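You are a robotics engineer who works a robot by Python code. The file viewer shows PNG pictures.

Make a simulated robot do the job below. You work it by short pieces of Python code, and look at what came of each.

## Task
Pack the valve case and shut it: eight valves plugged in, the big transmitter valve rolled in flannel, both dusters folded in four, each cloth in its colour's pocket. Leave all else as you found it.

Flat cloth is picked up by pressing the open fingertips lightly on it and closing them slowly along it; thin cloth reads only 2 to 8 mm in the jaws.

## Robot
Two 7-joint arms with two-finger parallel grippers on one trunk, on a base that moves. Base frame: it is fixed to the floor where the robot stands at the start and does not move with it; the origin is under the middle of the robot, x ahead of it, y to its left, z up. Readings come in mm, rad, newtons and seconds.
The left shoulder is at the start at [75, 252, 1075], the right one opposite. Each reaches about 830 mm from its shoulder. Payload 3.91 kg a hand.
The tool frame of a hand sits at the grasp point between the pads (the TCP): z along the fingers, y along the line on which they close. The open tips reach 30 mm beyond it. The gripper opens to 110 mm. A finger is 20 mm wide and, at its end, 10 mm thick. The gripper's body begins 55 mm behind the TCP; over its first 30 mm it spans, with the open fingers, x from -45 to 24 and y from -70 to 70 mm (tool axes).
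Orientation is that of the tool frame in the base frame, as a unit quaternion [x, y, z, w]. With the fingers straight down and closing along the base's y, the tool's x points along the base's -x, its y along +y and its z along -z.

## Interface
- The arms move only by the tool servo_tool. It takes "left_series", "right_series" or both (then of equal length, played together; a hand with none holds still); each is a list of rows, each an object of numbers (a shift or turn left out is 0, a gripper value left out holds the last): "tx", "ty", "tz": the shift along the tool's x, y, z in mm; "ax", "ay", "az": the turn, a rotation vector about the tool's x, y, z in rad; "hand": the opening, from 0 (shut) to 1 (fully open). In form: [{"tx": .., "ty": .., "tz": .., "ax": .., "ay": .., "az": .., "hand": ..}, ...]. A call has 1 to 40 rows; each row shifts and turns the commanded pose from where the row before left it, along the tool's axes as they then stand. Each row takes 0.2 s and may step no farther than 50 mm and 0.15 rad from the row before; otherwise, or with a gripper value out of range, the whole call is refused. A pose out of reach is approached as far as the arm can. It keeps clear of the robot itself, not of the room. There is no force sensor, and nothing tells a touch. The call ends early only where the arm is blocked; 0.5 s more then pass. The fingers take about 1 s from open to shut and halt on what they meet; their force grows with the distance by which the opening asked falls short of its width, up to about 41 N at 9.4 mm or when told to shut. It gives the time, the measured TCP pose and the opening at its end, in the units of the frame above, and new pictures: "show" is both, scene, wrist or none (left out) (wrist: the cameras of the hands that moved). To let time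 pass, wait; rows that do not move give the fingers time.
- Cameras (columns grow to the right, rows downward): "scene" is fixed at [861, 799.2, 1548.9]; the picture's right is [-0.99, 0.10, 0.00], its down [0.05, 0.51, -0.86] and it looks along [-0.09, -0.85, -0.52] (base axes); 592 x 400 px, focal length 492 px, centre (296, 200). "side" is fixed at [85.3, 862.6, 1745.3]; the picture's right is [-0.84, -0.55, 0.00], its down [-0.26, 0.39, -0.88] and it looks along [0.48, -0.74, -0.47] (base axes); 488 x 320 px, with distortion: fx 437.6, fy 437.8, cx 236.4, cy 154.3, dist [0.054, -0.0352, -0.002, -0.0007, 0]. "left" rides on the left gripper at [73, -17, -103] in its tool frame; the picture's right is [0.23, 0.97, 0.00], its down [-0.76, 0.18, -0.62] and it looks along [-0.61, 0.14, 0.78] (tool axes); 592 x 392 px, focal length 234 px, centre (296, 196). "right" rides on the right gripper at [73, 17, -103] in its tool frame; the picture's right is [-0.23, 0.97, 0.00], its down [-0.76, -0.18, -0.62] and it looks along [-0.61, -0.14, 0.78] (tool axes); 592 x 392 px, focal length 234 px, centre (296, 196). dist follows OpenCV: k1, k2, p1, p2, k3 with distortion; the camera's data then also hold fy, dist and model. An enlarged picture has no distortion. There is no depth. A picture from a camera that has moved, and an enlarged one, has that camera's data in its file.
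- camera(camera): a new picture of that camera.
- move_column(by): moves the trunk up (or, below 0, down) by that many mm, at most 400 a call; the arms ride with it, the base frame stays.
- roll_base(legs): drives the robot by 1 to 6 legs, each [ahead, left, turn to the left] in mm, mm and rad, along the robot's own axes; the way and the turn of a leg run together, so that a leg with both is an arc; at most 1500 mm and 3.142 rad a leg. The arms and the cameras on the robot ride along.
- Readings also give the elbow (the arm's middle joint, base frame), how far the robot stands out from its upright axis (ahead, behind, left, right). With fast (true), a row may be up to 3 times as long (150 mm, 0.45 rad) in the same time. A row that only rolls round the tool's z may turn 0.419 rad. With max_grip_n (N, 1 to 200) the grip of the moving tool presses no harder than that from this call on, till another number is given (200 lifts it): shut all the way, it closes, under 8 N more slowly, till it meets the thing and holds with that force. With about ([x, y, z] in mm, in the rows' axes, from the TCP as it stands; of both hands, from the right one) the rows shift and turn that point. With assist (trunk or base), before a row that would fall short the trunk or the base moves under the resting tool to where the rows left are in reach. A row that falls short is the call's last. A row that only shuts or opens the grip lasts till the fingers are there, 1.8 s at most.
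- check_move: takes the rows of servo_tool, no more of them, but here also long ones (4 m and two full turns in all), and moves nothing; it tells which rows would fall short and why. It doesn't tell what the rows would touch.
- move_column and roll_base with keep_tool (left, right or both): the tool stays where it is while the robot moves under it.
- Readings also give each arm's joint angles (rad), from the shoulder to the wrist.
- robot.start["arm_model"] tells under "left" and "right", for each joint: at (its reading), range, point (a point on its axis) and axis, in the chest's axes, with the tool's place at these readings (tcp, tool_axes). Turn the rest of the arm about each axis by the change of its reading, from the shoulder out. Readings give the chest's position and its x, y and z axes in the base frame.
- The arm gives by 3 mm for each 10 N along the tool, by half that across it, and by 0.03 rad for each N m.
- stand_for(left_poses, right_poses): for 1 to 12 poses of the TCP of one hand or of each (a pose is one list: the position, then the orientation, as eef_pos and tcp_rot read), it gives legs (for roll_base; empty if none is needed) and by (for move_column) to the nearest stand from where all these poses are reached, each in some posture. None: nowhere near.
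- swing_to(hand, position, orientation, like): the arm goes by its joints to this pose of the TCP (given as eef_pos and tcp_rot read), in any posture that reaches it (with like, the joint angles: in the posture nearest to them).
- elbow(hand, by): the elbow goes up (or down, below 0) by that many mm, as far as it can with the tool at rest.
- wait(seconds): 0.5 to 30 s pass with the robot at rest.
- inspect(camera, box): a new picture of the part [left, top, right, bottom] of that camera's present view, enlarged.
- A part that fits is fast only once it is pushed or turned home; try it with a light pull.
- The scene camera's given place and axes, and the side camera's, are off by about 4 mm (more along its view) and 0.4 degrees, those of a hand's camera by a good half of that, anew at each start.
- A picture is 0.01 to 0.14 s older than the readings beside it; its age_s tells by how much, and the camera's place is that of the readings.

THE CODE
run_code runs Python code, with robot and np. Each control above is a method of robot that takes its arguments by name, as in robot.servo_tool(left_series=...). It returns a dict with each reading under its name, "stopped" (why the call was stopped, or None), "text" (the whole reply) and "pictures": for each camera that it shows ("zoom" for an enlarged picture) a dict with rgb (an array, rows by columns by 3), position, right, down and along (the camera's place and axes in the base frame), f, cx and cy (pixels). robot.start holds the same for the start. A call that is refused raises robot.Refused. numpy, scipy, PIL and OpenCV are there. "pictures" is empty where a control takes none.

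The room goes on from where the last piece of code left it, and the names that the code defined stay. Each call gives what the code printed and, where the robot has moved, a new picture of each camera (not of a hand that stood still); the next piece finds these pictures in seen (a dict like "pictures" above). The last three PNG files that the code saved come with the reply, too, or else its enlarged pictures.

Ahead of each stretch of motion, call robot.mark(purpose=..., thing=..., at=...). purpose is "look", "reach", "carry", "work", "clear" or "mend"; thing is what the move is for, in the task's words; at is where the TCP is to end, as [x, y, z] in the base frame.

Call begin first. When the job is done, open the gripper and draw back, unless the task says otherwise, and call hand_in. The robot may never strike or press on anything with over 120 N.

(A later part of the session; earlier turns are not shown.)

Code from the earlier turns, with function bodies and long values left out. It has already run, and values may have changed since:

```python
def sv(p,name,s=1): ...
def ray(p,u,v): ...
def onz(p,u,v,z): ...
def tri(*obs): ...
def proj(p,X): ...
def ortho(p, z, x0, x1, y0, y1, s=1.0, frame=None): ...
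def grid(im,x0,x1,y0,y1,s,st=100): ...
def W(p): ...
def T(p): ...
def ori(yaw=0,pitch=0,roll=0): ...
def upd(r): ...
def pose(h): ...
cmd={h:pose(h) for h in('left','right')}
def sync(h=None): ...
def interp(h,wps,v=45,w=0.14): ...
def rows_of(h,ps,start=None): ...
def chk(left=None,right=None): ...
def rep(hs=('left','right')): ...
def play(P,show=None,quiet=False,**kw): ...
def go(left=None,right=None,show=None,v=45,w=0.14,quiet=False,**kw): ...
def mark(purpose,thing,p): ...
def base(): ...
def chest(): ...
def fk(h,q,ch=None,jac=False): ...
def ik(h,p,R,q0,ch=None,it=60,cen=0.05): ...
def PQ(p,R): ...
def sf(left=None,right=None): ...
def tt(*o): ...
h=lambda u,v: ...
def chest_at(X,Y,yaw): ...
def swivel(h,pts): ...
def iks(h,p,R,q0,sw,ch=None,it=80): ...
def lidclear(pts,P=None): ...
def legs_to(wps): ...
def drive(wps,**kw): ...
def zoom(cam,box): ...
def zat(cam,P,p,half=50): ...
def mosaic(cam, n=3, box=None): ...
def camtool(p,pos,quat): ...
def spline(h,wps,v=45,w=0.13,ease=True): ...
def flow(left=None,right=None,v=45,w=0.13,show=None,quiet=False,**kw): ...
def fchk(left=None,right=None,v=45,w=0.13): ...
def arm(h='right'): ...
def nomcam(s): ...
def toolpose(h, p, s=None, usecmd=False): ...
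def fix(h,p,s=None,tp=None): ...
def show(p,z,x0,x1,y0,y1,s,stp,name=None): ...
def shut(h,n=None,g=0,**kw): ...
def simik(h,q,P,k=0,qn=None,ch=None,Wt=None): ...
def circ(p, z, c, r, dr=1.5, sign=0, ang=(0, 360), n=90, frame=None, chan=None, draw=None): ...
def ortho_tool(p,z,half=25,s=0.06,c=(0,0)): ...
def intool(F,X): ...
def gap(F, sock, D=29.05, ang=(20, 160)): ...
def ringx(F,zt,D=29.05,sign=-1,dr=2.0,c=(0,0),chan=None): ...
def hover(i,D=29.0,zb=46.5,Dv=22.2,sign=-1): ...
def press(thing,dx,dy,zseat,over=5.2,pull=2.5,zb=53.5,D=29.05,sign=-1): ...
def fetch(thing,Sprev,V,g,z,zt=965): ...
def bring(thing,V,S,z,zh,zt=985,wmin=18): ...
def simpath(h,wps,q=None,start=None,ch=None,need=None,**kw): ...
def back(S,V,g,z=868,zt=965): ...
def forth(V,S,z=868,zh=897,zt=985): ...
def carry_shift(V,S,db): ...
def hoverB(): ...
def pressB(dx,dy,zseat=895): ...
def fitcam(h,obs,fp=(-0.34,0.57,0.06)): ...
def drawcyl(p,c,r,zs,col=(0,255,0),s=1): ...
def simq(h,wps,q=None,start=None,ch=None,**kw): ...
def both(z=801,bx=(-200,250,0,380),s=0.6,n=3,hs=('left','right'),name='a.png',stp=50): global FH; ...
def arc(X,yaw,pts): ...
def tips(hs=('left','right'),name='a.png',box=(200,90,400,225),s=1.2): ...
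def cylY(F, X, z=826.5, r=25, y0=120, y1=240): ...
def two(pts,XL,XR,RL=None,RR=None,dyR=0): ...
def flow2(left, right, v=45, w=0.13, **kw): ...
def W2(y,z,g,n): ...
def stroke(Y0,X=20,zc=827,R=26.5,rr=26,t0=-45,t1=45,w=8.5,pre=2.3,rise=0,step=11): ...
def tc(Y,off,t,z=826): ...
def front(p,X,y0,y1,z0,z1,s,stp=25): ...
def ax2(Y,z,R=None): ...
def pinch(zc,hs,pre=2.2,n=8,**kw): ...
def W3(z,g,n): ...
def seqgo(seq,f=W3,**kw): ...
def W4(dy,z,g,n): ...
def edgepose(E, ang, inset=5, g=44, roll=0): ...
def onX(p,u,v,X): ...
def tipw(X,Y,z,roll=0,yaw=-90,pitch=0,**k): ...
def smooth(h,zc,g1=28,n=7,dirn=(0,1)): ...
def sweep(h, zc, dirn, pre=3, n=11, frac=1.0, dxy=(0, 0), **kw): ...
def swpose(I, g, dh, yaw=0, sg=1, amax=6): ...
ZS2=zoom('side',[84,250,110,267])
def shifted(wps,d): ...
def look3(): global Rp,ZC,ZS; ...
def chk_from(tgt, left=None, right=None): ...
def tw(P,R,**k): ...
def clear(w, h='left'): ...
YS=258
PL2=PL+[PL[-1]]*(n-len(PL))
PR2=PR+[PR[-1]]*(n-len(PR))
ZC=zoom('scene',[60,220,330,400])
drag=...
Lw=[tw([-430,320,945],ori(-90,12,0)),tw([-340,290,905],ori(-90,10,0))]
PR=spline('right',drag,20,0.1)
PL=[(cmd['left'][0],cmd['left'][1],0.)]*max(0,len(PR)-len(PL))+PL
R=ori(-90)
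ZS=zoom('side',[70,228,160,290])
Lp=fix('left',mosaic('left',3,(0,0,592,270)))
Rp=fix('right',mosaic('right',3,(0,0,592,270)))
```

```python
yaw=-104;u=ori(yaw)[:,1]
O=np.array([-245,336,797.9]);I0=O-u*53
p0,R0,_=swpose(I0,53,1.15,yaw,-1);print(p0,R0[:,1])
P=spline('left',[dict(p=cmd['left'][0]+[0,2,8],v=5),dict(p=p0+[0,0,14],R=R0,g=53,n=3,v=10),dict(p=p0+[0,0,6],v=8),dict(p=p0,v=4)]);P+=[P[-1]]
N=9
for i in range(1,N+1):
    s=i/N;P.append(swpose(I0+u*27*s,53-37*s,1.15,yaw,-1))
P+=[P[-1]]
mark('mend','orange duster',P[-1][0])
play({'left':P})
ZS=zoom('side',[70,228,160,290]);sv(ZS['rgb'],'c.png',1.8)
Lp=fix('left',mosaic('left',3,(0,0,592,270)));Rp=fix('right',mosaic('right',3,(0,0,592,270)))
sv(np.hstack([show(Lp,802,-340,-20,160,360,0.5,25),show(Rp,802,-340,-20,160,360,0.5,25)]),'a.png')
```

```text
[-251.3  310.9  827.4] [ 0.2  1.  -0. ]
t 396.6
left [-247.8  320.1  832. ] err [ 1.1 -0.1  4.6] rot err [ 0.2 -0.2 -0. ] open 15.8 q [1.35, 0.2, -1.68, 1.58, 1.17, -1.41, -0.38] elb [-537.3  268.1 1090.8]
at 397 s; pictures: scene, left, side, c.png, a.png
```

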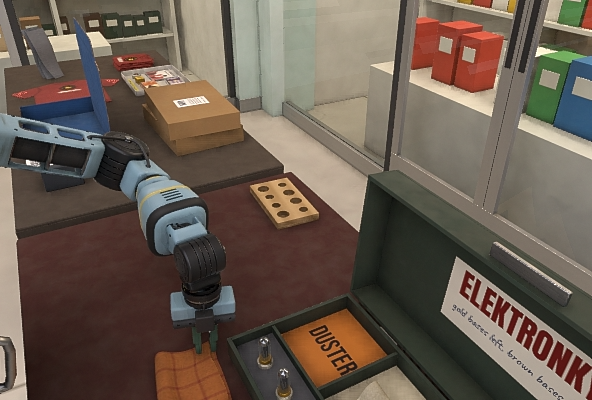

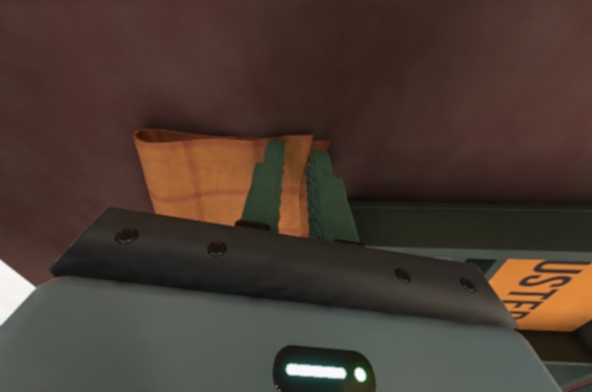

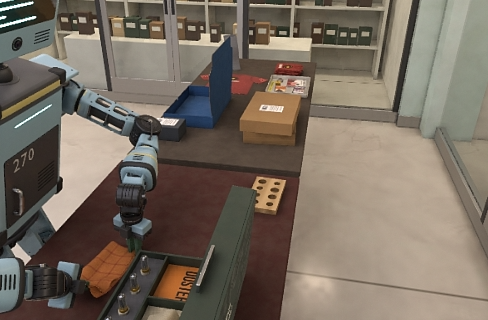

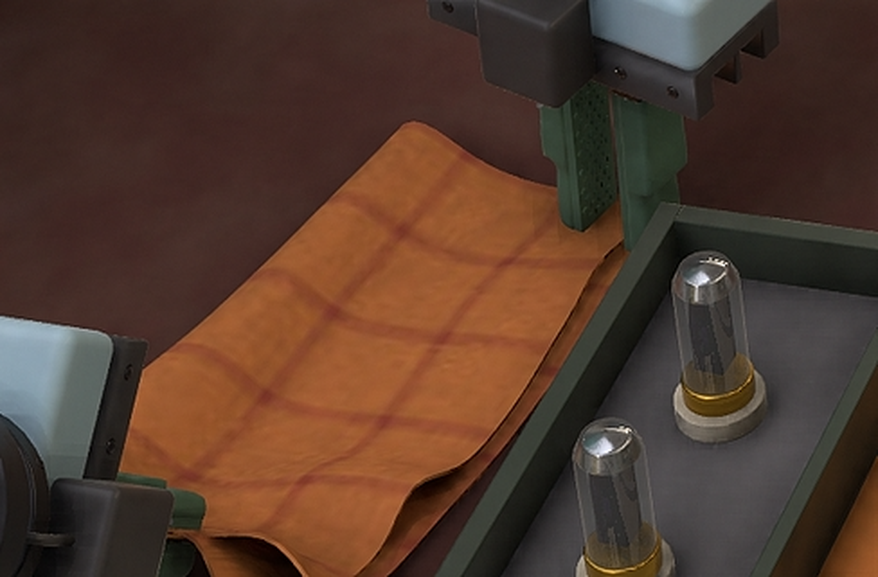

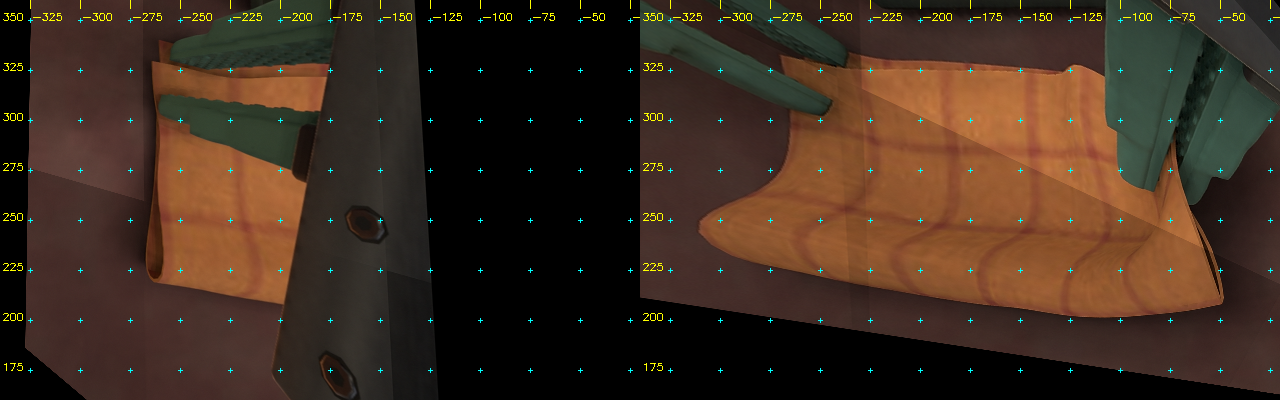

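```python
p=cmd['left'][0]
Lw=[dict(p=p+[0,0,10],v=6),dict(p=p+[-15,-5,60],v=25),tw([-420,300,950],ori(-90,15,0)),tw([-560,290,960],ori(-90,30,0))]
fold=[tipw(-68,259,856,yaw=0,roll=-18),tipw(-103,263,872,yaw=0,roll=12),tipw(-158,268,864,yaw=0,roll=33)]
fin=[tipw(-210,273,846,yaw=0,roll=42),tipw(-238,276,826,yaw=0,roll=42)]
print(fchk(left=Lw,right=fold+fin))
mark('work','orange duster',fold[-1]['p'])
PL=spline('left',Lw,45);PR=[(cmd['right'][0],cmd['right'][1],0.)]*5+spline('right',fold,14,0.11)
n=max(len(PL),len(PR));PL2=PL+[PL[-1]]*(n-len(PL));PR2=PR+[PR[-1]]*(n-len(PR))
t=robot.check_move(left_series=rows_of('left',PL2),right_series=rows_of('right',PR2))['text'];print(len(PL),len(PR),t)
assert t.startswith('every')
play({'left':PL2,'right':PR2})
def look4():
    global ZS,ZC,Rp
    ZS=zoom('side',[70,228,160,290]);sv(ZS['rgb'],'c.png',1.8)
    ZC=zoom('scene',[120,310,255,400]);sv(ZC['rgb'],'a.png',1.5)
    Rp=fix('right',mosaic('right',2,(0,0,592,270)));sv(Rp['rgb'],'b.png',1)
look4()
```

```text
14 rows: every row is in reach
True
13 20 every row is in reach
t 401.1
left [-573.5  290.1  987. ] err [1.5 0.1 1. ] rot err [ 0.1 -0.1  0.1] open 15.7 q [1.29, 1.45, -1.3, 2.1, 1.86, -1.1, -1.07] elb [-826.2   32.4 1212. ]
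right [-174.   268.2  891. ] err [0.3 0.2 1.8] rot err [-0.  -0.1  0. ] open 2.8 q [1.73, 0.04, -2.08, 1.78, -1.64, 1.65, -1.36] elb [  -9.5  302.8 1197.3]
at 401 s; pictures: scene, right, left, side, c.png, a.png, b.png
```

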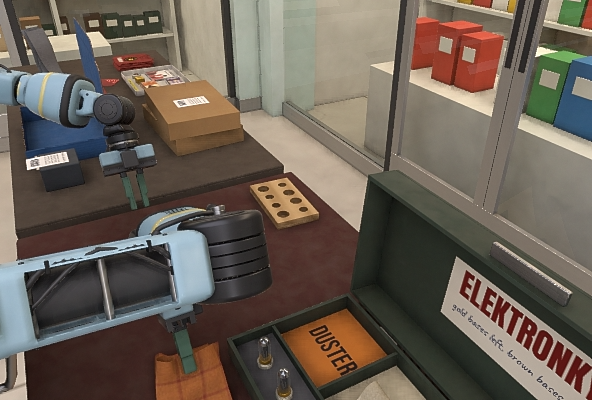

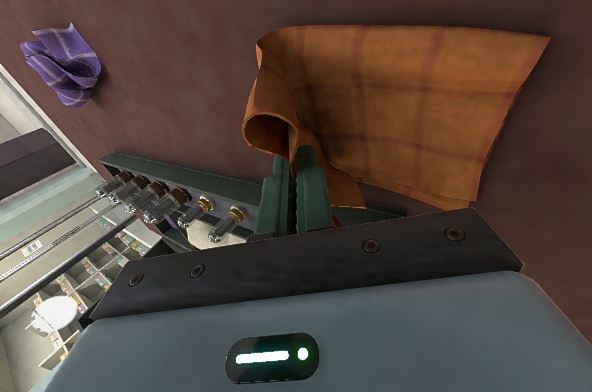

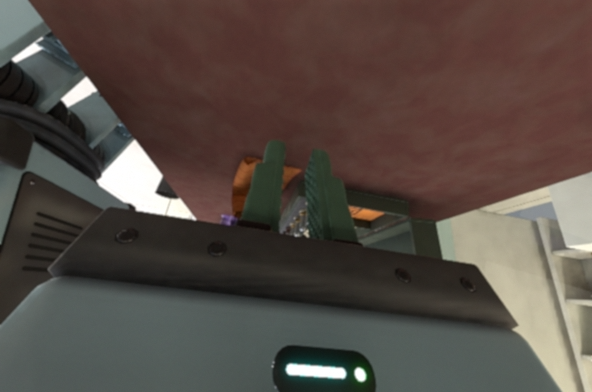

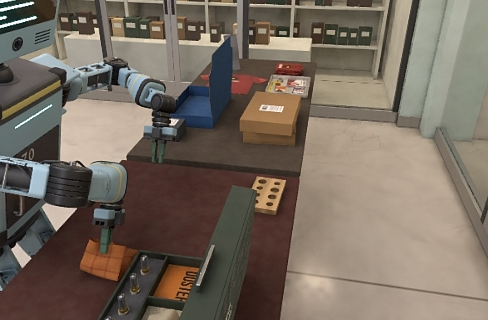

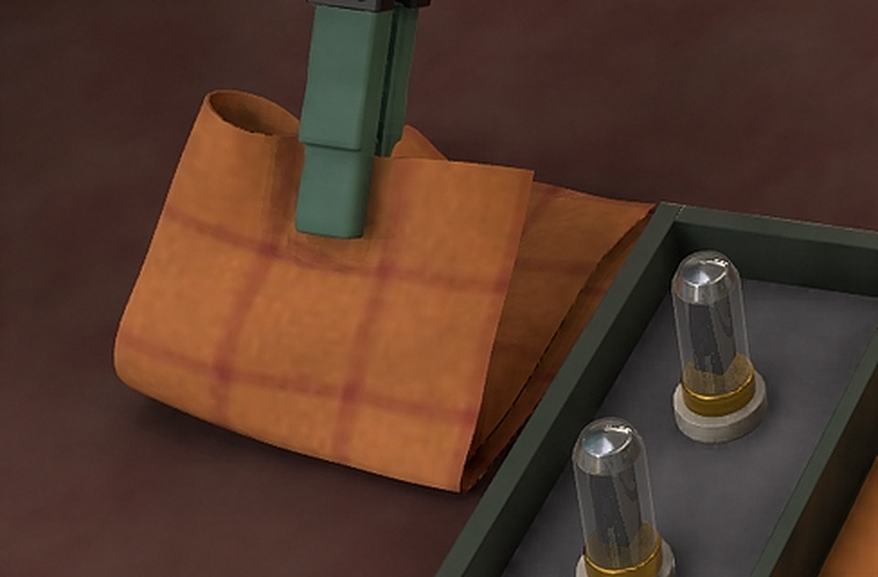

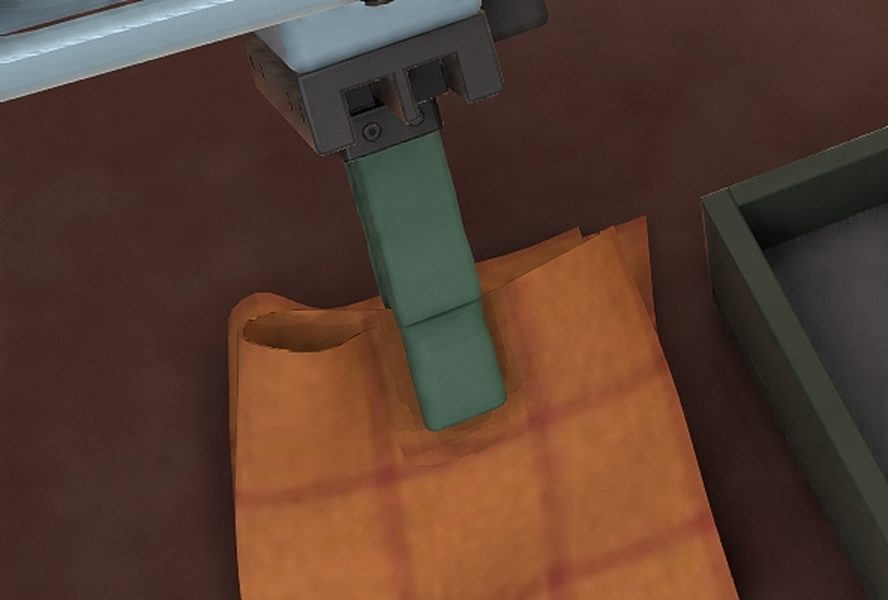

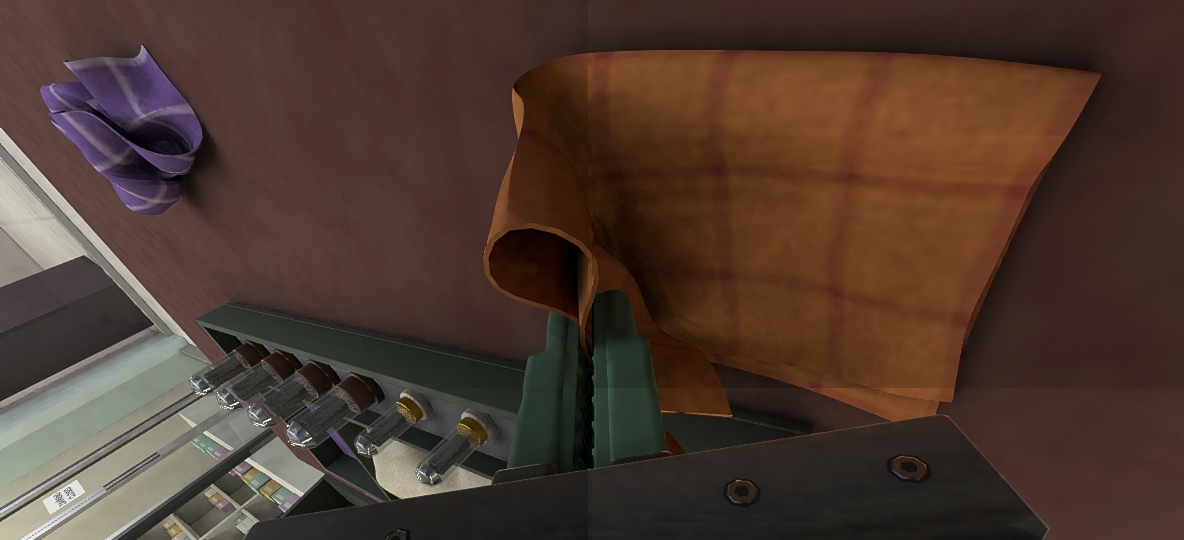

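```python
print([T(onz(Rp,u,v,z)).round(0) for u,v,z in[(953,402,803),(938,412,801),(1100,74,825)]])
mark('work','orange duster',fin[-1]['p'])
flow(right=[tipw(-205,272,848,yaw=0,roll=42),tipw(-232,274,832,yaw=0,roll=45)],v=12,w=0.1)
look4()
Lz=fix('left',zoom('left',[200,120,380,230]))
sv(np.hstack([show(Rp,810,-320,-100,180,370,0.4,25),show(ZS,810,-320,-100,180,370,0.4,25)]),'a.png')
```

```text
[array([-261.,  327.,  803.]), array([-258.,  335.,  801.]), array([-265.,  223.,  825.])]
t 403.5
right [-252.2  273.3  852.9] err [ 1.  -0.7 -0.3] rot err [ 0.2 -0.  -0.3] open 2.8 q [1.57, -0.32, -2.15, 1.25, -1.58, 1.81, -1.49] elb [-123.6  266.6 1148.2]
at 404 s; pictures: scene, right, side, c.png, b.png, a.png
```

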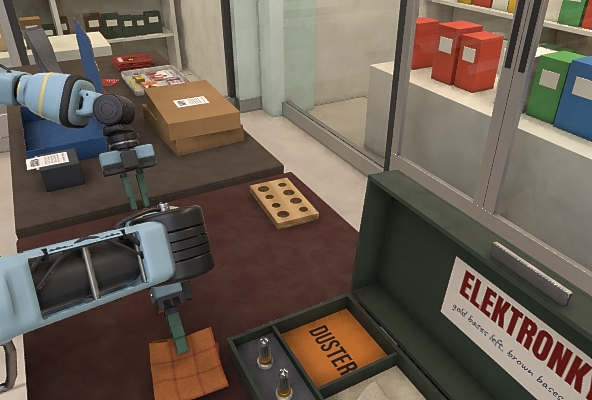

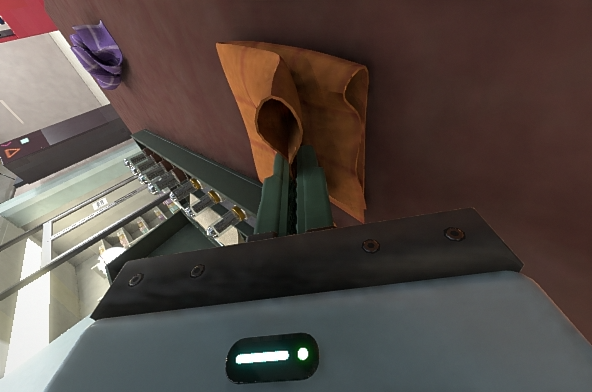

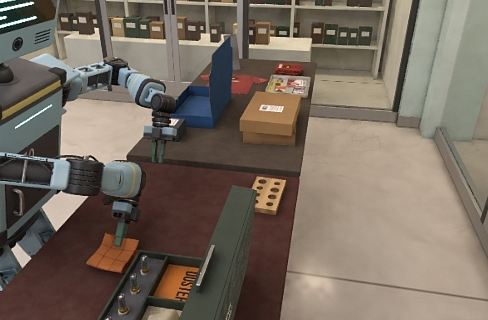

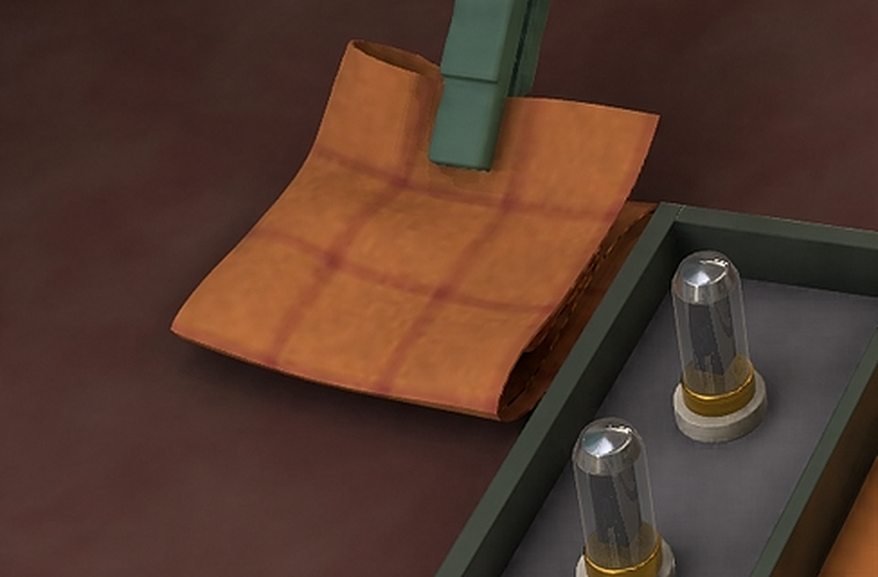

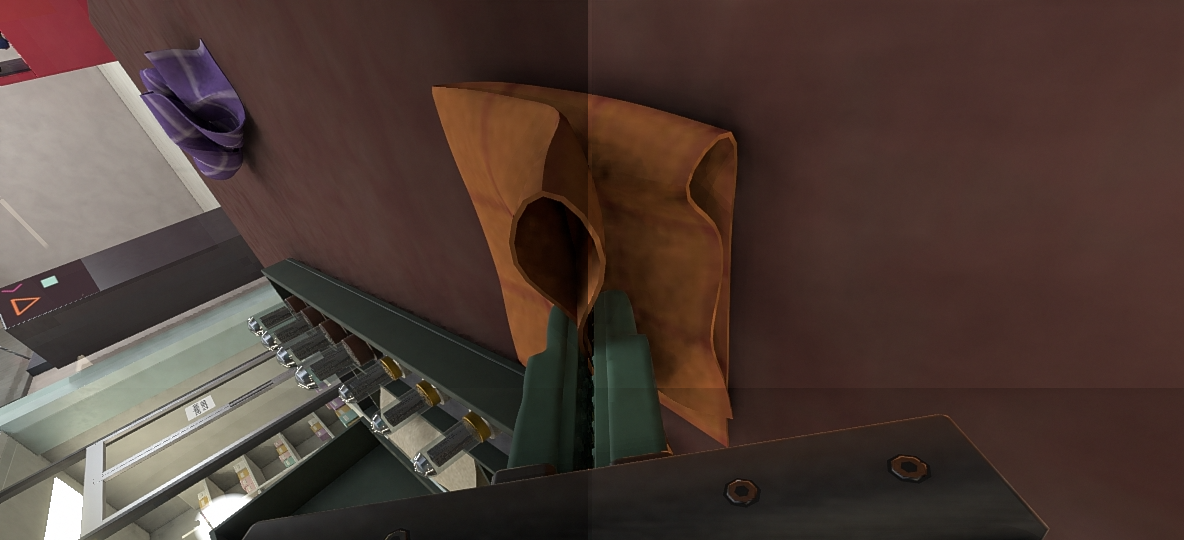

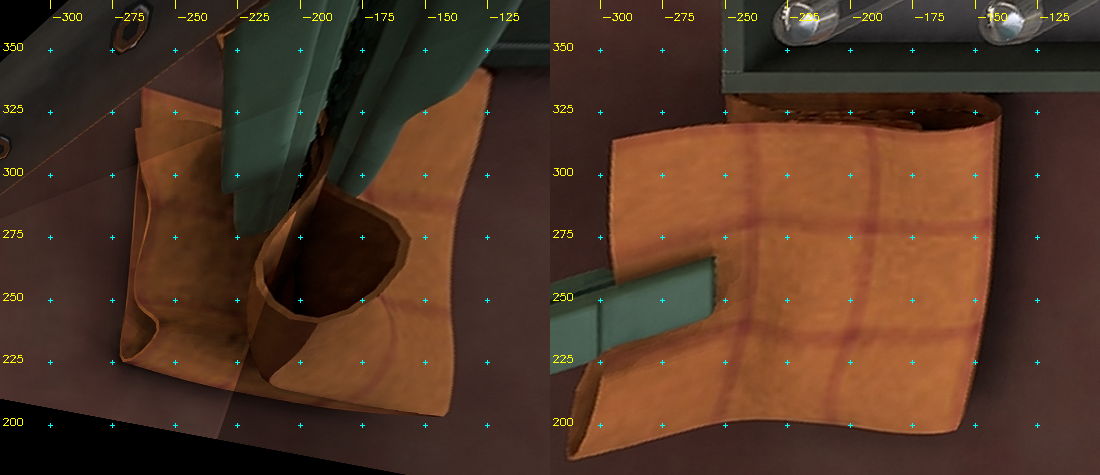

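```python
mark('clear','orange duster',[-165,262,905])
Rr=[tipw(-235,274,833,yaw=0,roll=45,g=16,n=3),tipw(-272,274,838,yaw=0,roll=42,g=18,v=9),tipw(-272,272,875,yaw=0,roll=28,g=30,v=18),tipw(-215,268,890,yaw=0,roll=8,g=50,v=25),tipw(-160,262,880,yaw=0,roll=-2,g=60,v=22)]
assert fchk(right=Rr)
flow(right=Rr,v=20,w=0.12)
look4()
ZS2=zoom('side',[100,244,145,274]);sv(ZS2['rgb'],'a.png',1.8)
```

```text
15 rows: right hand would fall short: row 6 (row 6: the arm would meet the robot's body; short by 8.0 mm and 0.017 rad; another posture of the arm reaches the last pose; with assist the robot looks for a place from which the rows are in reach)
Traceback (most recent call last):
  File "code145", line 3, in <module>
    assert fchk(right=Rr)
           ~~~~^^^^^^^^^^
AssertionError
at 404 s; pictures: scene, side
```

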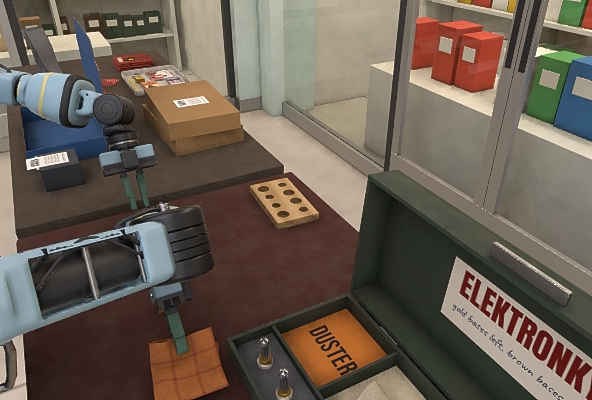

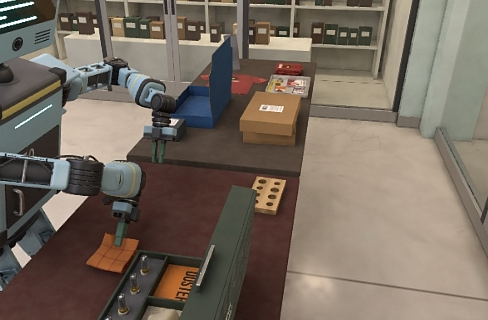

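```python
Rr=[tipw(-235,274,833,yaw=0,roll=43,g=16,n=3),tipw(-270,274,836,yaw=0,roll=28,g=18,v=9),tipw(-268,272,875,yaw=0,roll=16,g=30,v=18),tipw(-215,268,890,yaw=0,roll=5,g=50,v=25),tipw(-160,262,880,yaw=0,roll=-2,g=60,v=22)]
assert fchk(right=Rr)
flow(right=Rr,v=20,w=0.12)
look4()
ZS2=zoom('side',[100,244,145,274]);sv(ZS2['rgb'],'a.png',1.8)
```

```text
14 rows: every row is in reach
t 407.1
right [-159.7  260.3  910.7] err [-0.8 -1.7  0.7] rot err [ 0.  -0.1 -0.2] open 60.0 q [1.73, 0.5, -1.96, 2.15, -1.87, 1.22, -1.42] elb [ 137.5  276.2 1204.9]
at 407 s; pictures: scene, right, side, c.png, b.png, a.png
```

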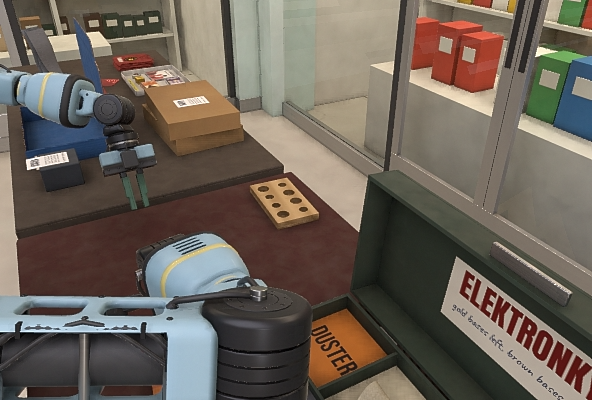

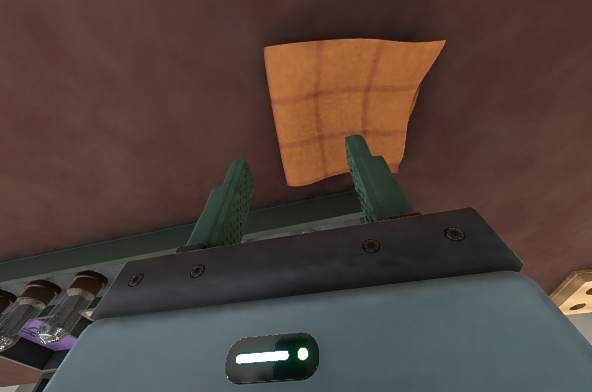

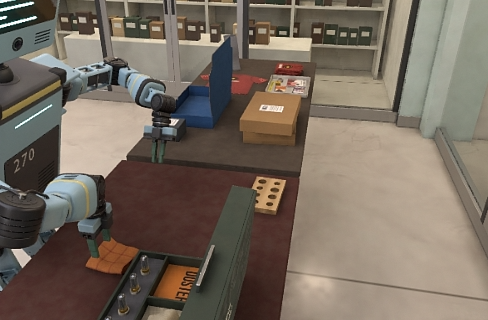

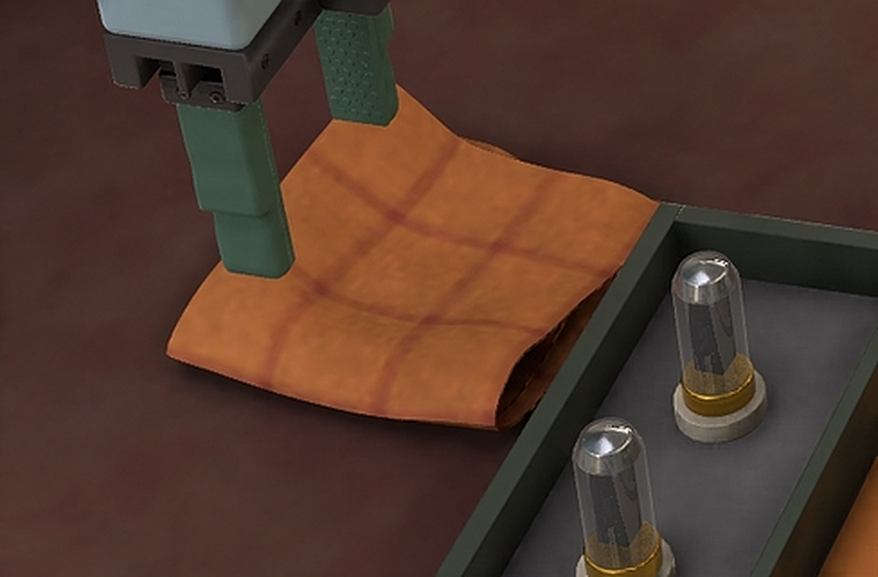

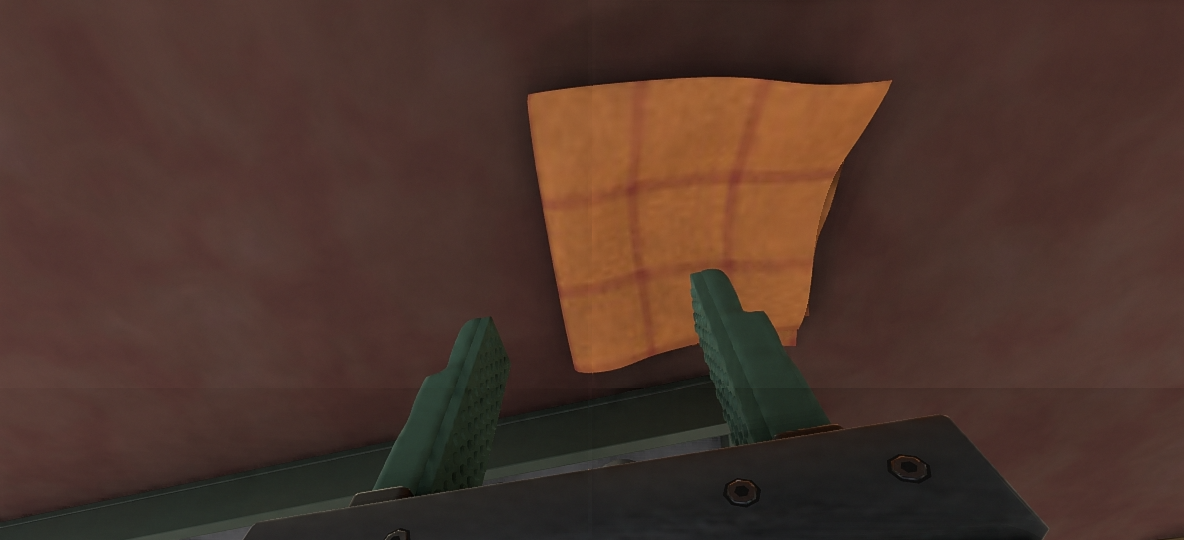

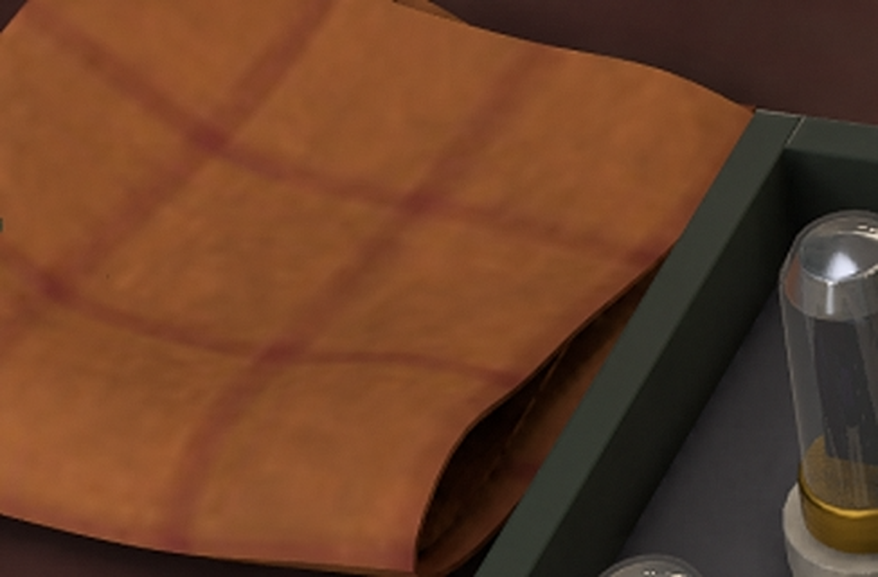

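```python
for a,b_ in[((167,352),(528,96)),((497,426),(577,370)),((272,386),(545,208)),((382,413),(560,293)),((318,288),(632,190)),((407,320),(643,272)),((397,215),(734,178)),((496,247),(731,266))]:
    print(tt((ZS,a[0]/1.8,a[1]/1.8),(Rp,*b_)))
Lz=fix('left',zoom('left',[215,135,335,215]));sv(Lz['rgb'],'a.png',1.5)
```

```text
(array([-150.9,  201.1,  807.1]), [0.9, 0.9])
(array([-137.8,  325. ,  810.8]), [1.0, 1.0])
(array([-144.9,  241.9,  805.7]), [1.1, 1.1])
(array([-140.5,  282.5,  805.4]), [0.7, 0.7])
(array([-182.2,  240.9,  815.3]), [1.2, 1.2])
(array([-179.2,  276.3,  812.4]), [3.5, 3.5])
(array([-224.3,  247.8,  812.3]), [0.3, 0.3])
(array([-220.9,  286.5,  809. ]), [1.6, 1.6])
at 407 s; pictures: a.png
```

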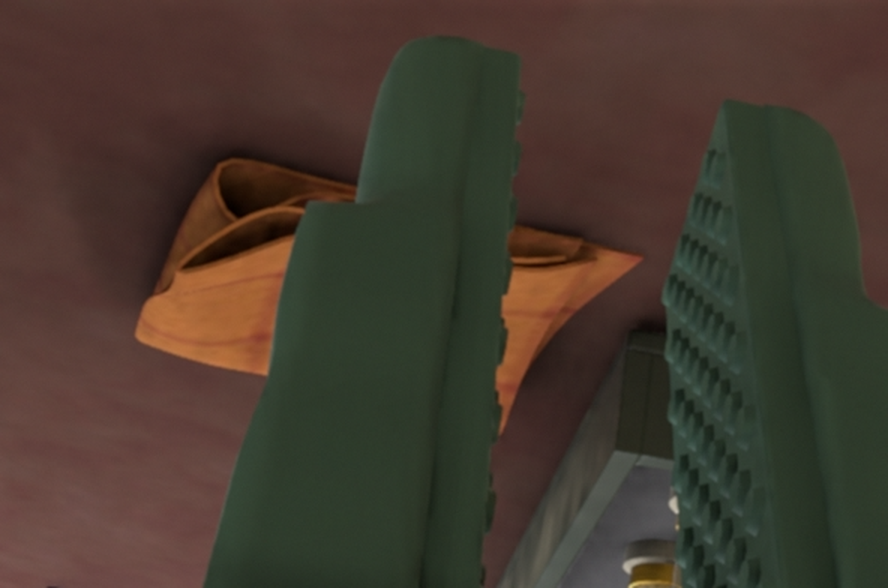

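```python
ZS=zoom('side',[78,232,138,280]);sv(ZS['rgb'],'c.png',2)
Rz=fix('right',zoom('right',[245,20,465,165]));sv(Rz['rgb'],'b.png',1.6)
Lz=fix('left',zoom('left',[225,145,285,185]));sv(Lz['rgb'],'a.png',1.5)
print(T(Lz['position']),T(Rz['position']))
```

```text
[-686.5  273.2 1038.3] [-173.3  185.5 1014.8]
at 407 s; pictures: c.png, b.png, a.png
```

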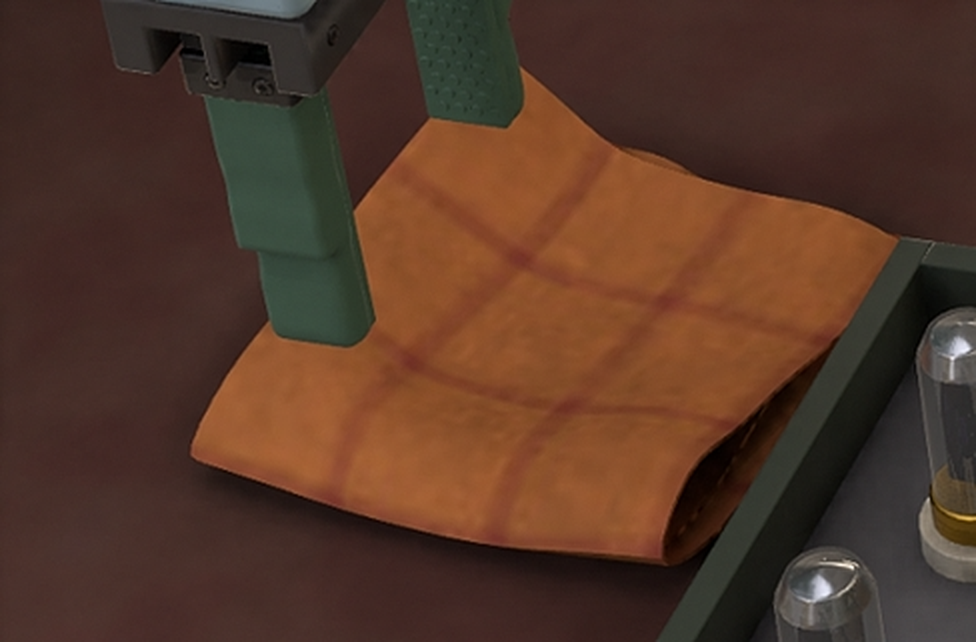

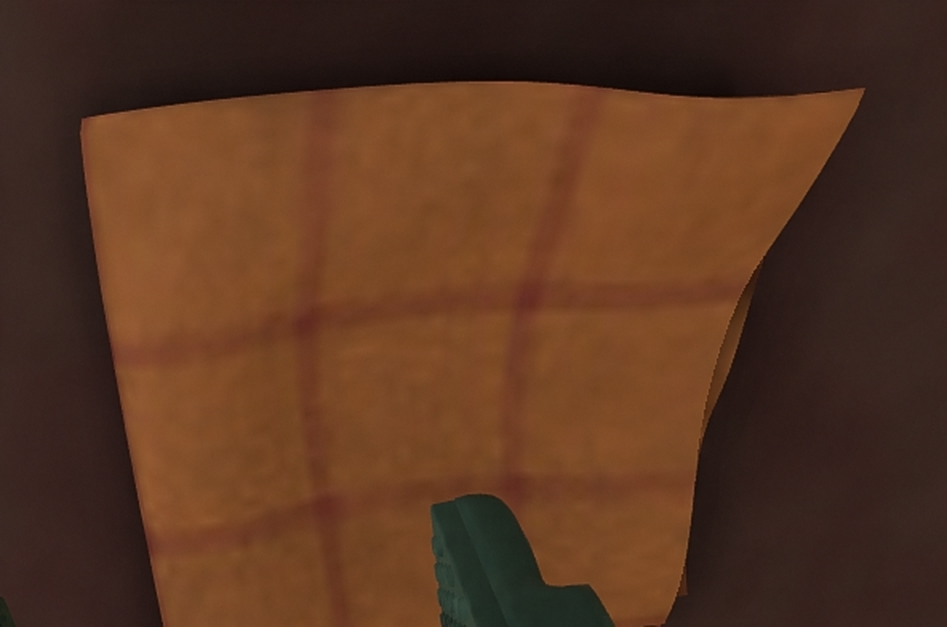

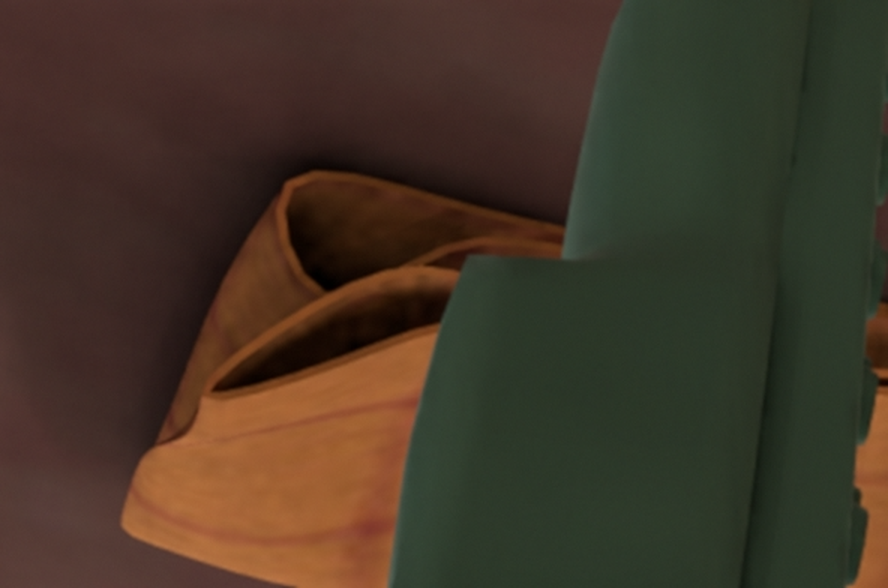

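```python
print(tt((ZS,397/2,165/2),(Rz,597/1.6,88/1.6)))
print(tt((Lz,208/1.5,393/1.5),(Rz,864/1.6,88/1.6)))
for u,v in[(283,190),(320,172),(290,250),(325,290),(420,265)]:
    print(onX(Lz,u/1.5,v/1.5,-266).round(0))
mark('reach','orange duster',[-214,222,880])
Rr=[dict(p=[-190,238,905],R=ori(-50),g=56),dict(p=[-214,222,885],R=ori(-90),g=54)]
assert fchk(right=Rr+[dict(p=[-214,222,833])])
flow(right=Rr,v=25,w=0.15)
ZS=zoom('side',[78,232,138,280]);sv(ZS['rgb'],'c.png',2)
Rz=fix('right',zoom('right',[200,60,440,222]));sv(Rz['rgb'],'b.png',1.6)
sv(show(Rz,815,-290,-130,170,340,0.25,10),'a.png')
```

```text
(array([-232.5,  214.1,  828. ]), [0.7, 0.7])
(array([-268.3,  222.3,  839. ]), [0.2, 0.2])
[-266.  226.  806.]
[-266.  230.  802.]
[-266.  229.  815.]
[-266.  234.  820.]
[-266.  246.  813.]
15 rows: every row is in reach
t 410.0
right [-213.4  222.5  885.7] err [0.6 0.5 0.7] rot err [ 0.  -0.3  0.1] open 54.3 q [1.49, 0.33, -1.82, 2.11, -2.01, 1.44, 0.27] elb [  82.1  277.8 1129.8]
at 410 s; pictures: scene, right, side, c.png, b.png, a.png
```

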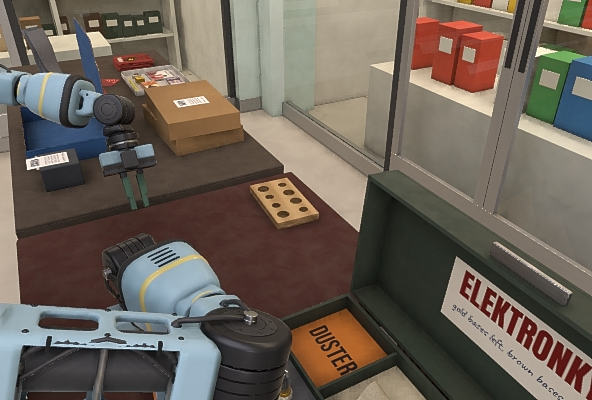

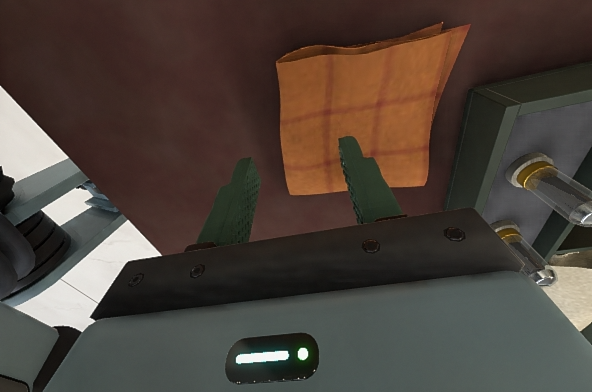

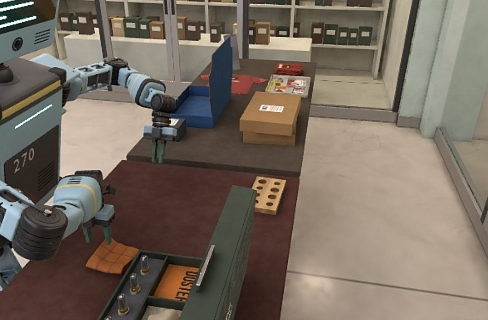

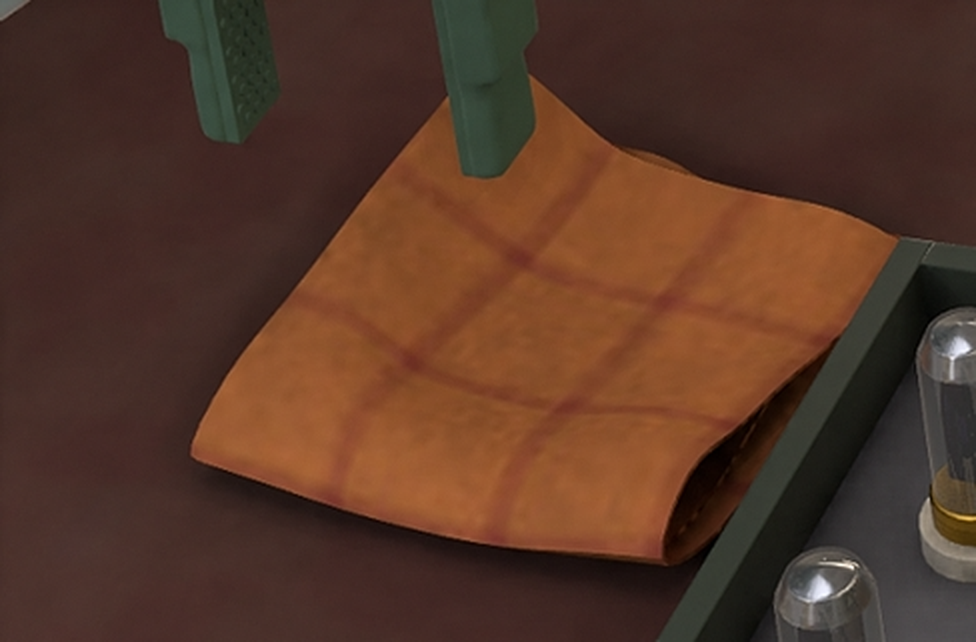

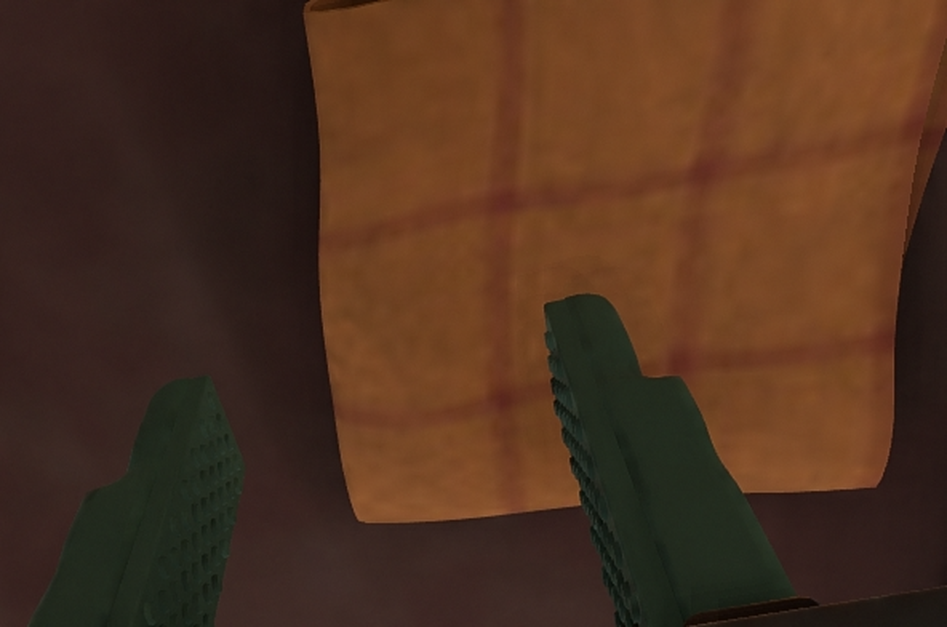

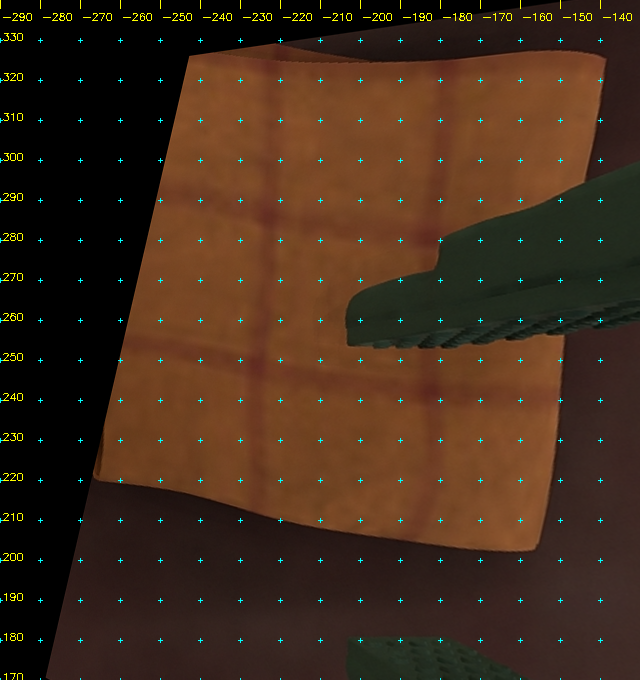

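```python
I=np.array([-211,245,802.6]);yaw=-98
p0,R0,_=swpose(I,50,3.5,yaw,1,8);print(p0)
mark('reach','orange duster',swpose(I,0,3.5,yaw,1,8)[0])
P=spline('right',[dict(p=p0+[0,0,25],R=R0,g=50,v=15),dict(p=p0+[0,0,6],v=8),dict(p=p0,v=4)])
P+=[swpose(I,g,3.5,yaw,1,8) for g in np.arange(45,-1,-5)];P+=[P[-1]]*2
play({'right':P})
ZS=zoom('side',[78,232,138,280]);sv(ZS['rgb'],'c.png',1.6)
Rz=fix('right',zoom('right',[200,50,440,212]));sv(Rz['rgb'],'b.png',1.6)
Lz=fix('left',zoom('left',[215,135,335,215]));sv(Lz['rgb'],'a.png',1.5)
```

```text
[-214.7  218.4  830.9]
t 413.9
right [-210.9  239.4  833.5] err [ 0.6 -1.5  1.2] rot err [-0.2 -0.1  0.1] open 7.9 q [1.4, 0.31, -1.9, 2.02, -2.25, 1.42, 0.42] elb [  78.2  264.8 1100.7]
at 414 s; pictures: scene, right, side, c.png, b.png, a.png
```

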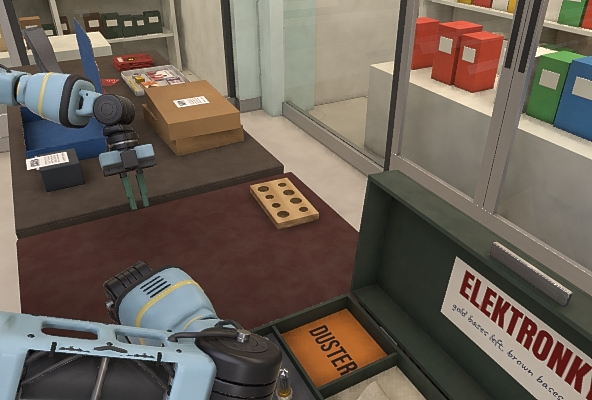

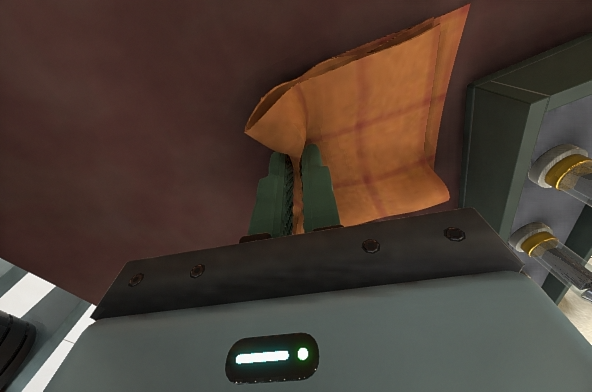

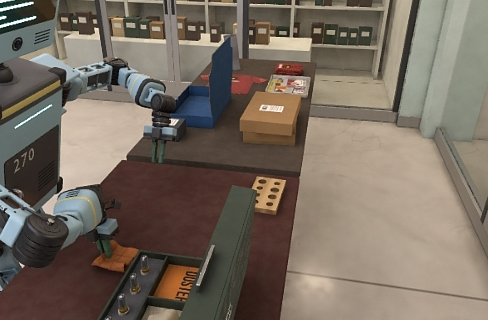

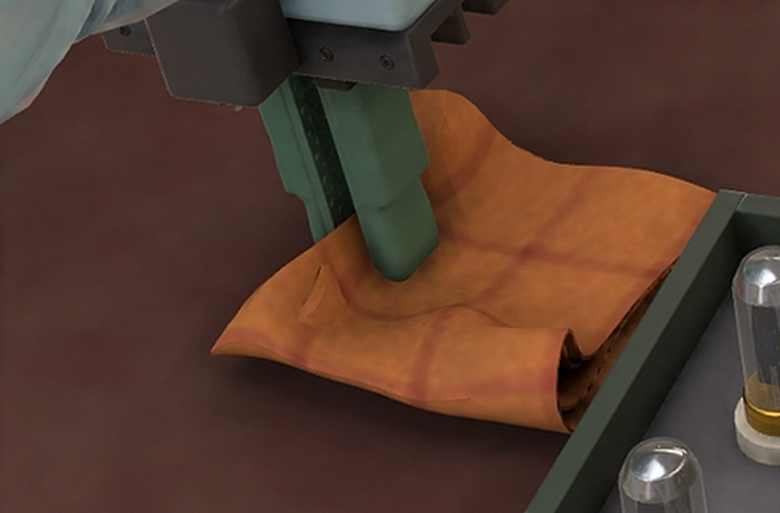

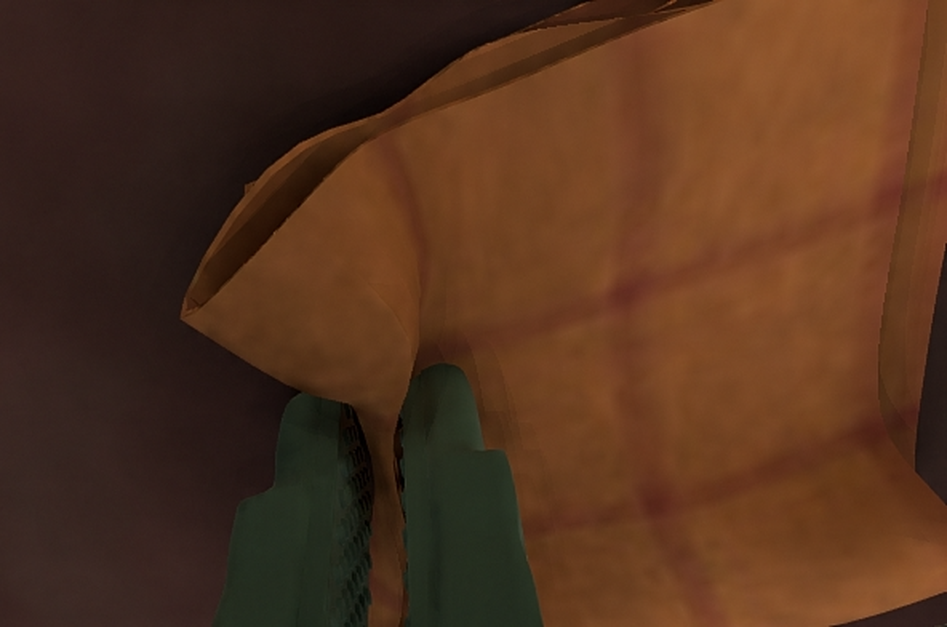

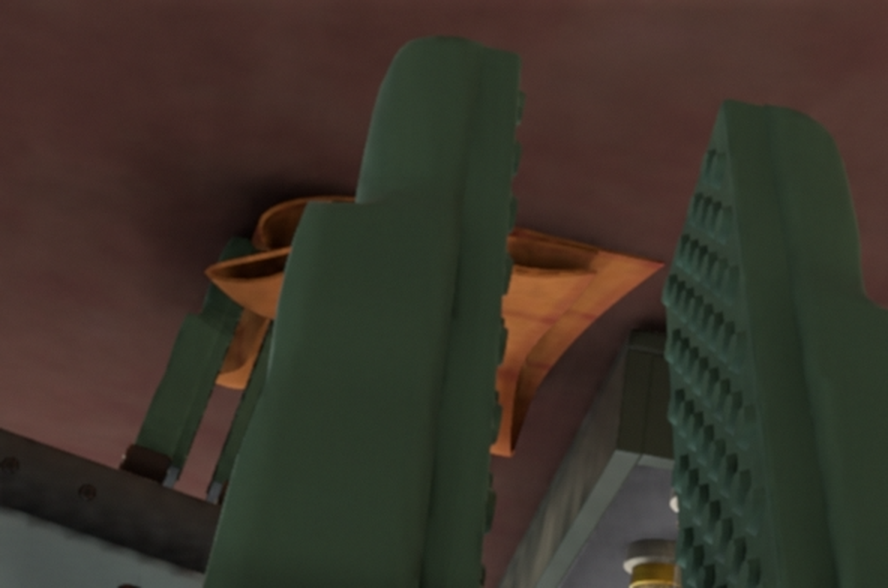

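```python
p,R=cmd['right']
mark('carry','orange duster',p+[0,10,48])
flow(right=[dict(p=p+[0,0,8],v=6),dict(p=p+[0,10,48],v=14)])
ZS=zoom('side',[78,225,138,273]);sv(ZS['rgb'],'c.png',1.6)
Rz=fix('right',zoom('right',[200,50,440,212]));sv(Rz['rgb'],'b.png',1.6)
Lz=fix('left',zoom('left',[215,135,335,215]));sv(Lz['rgb'],'a.png',1.5)
```

```text
t 415.4
right [-212.2  250.6  880.4] err [-0.6 -0.2  0.1] rot err [-0.1 -0.   0.1] open 7.3 q [1.49, 0.33, -1.84, 2.09, -2.14, 1.47, 0.42] elb [  80.8  276.9 1129.6]
at 415 s; pictures: scene, right, side, c.png, b.png, a.png
```

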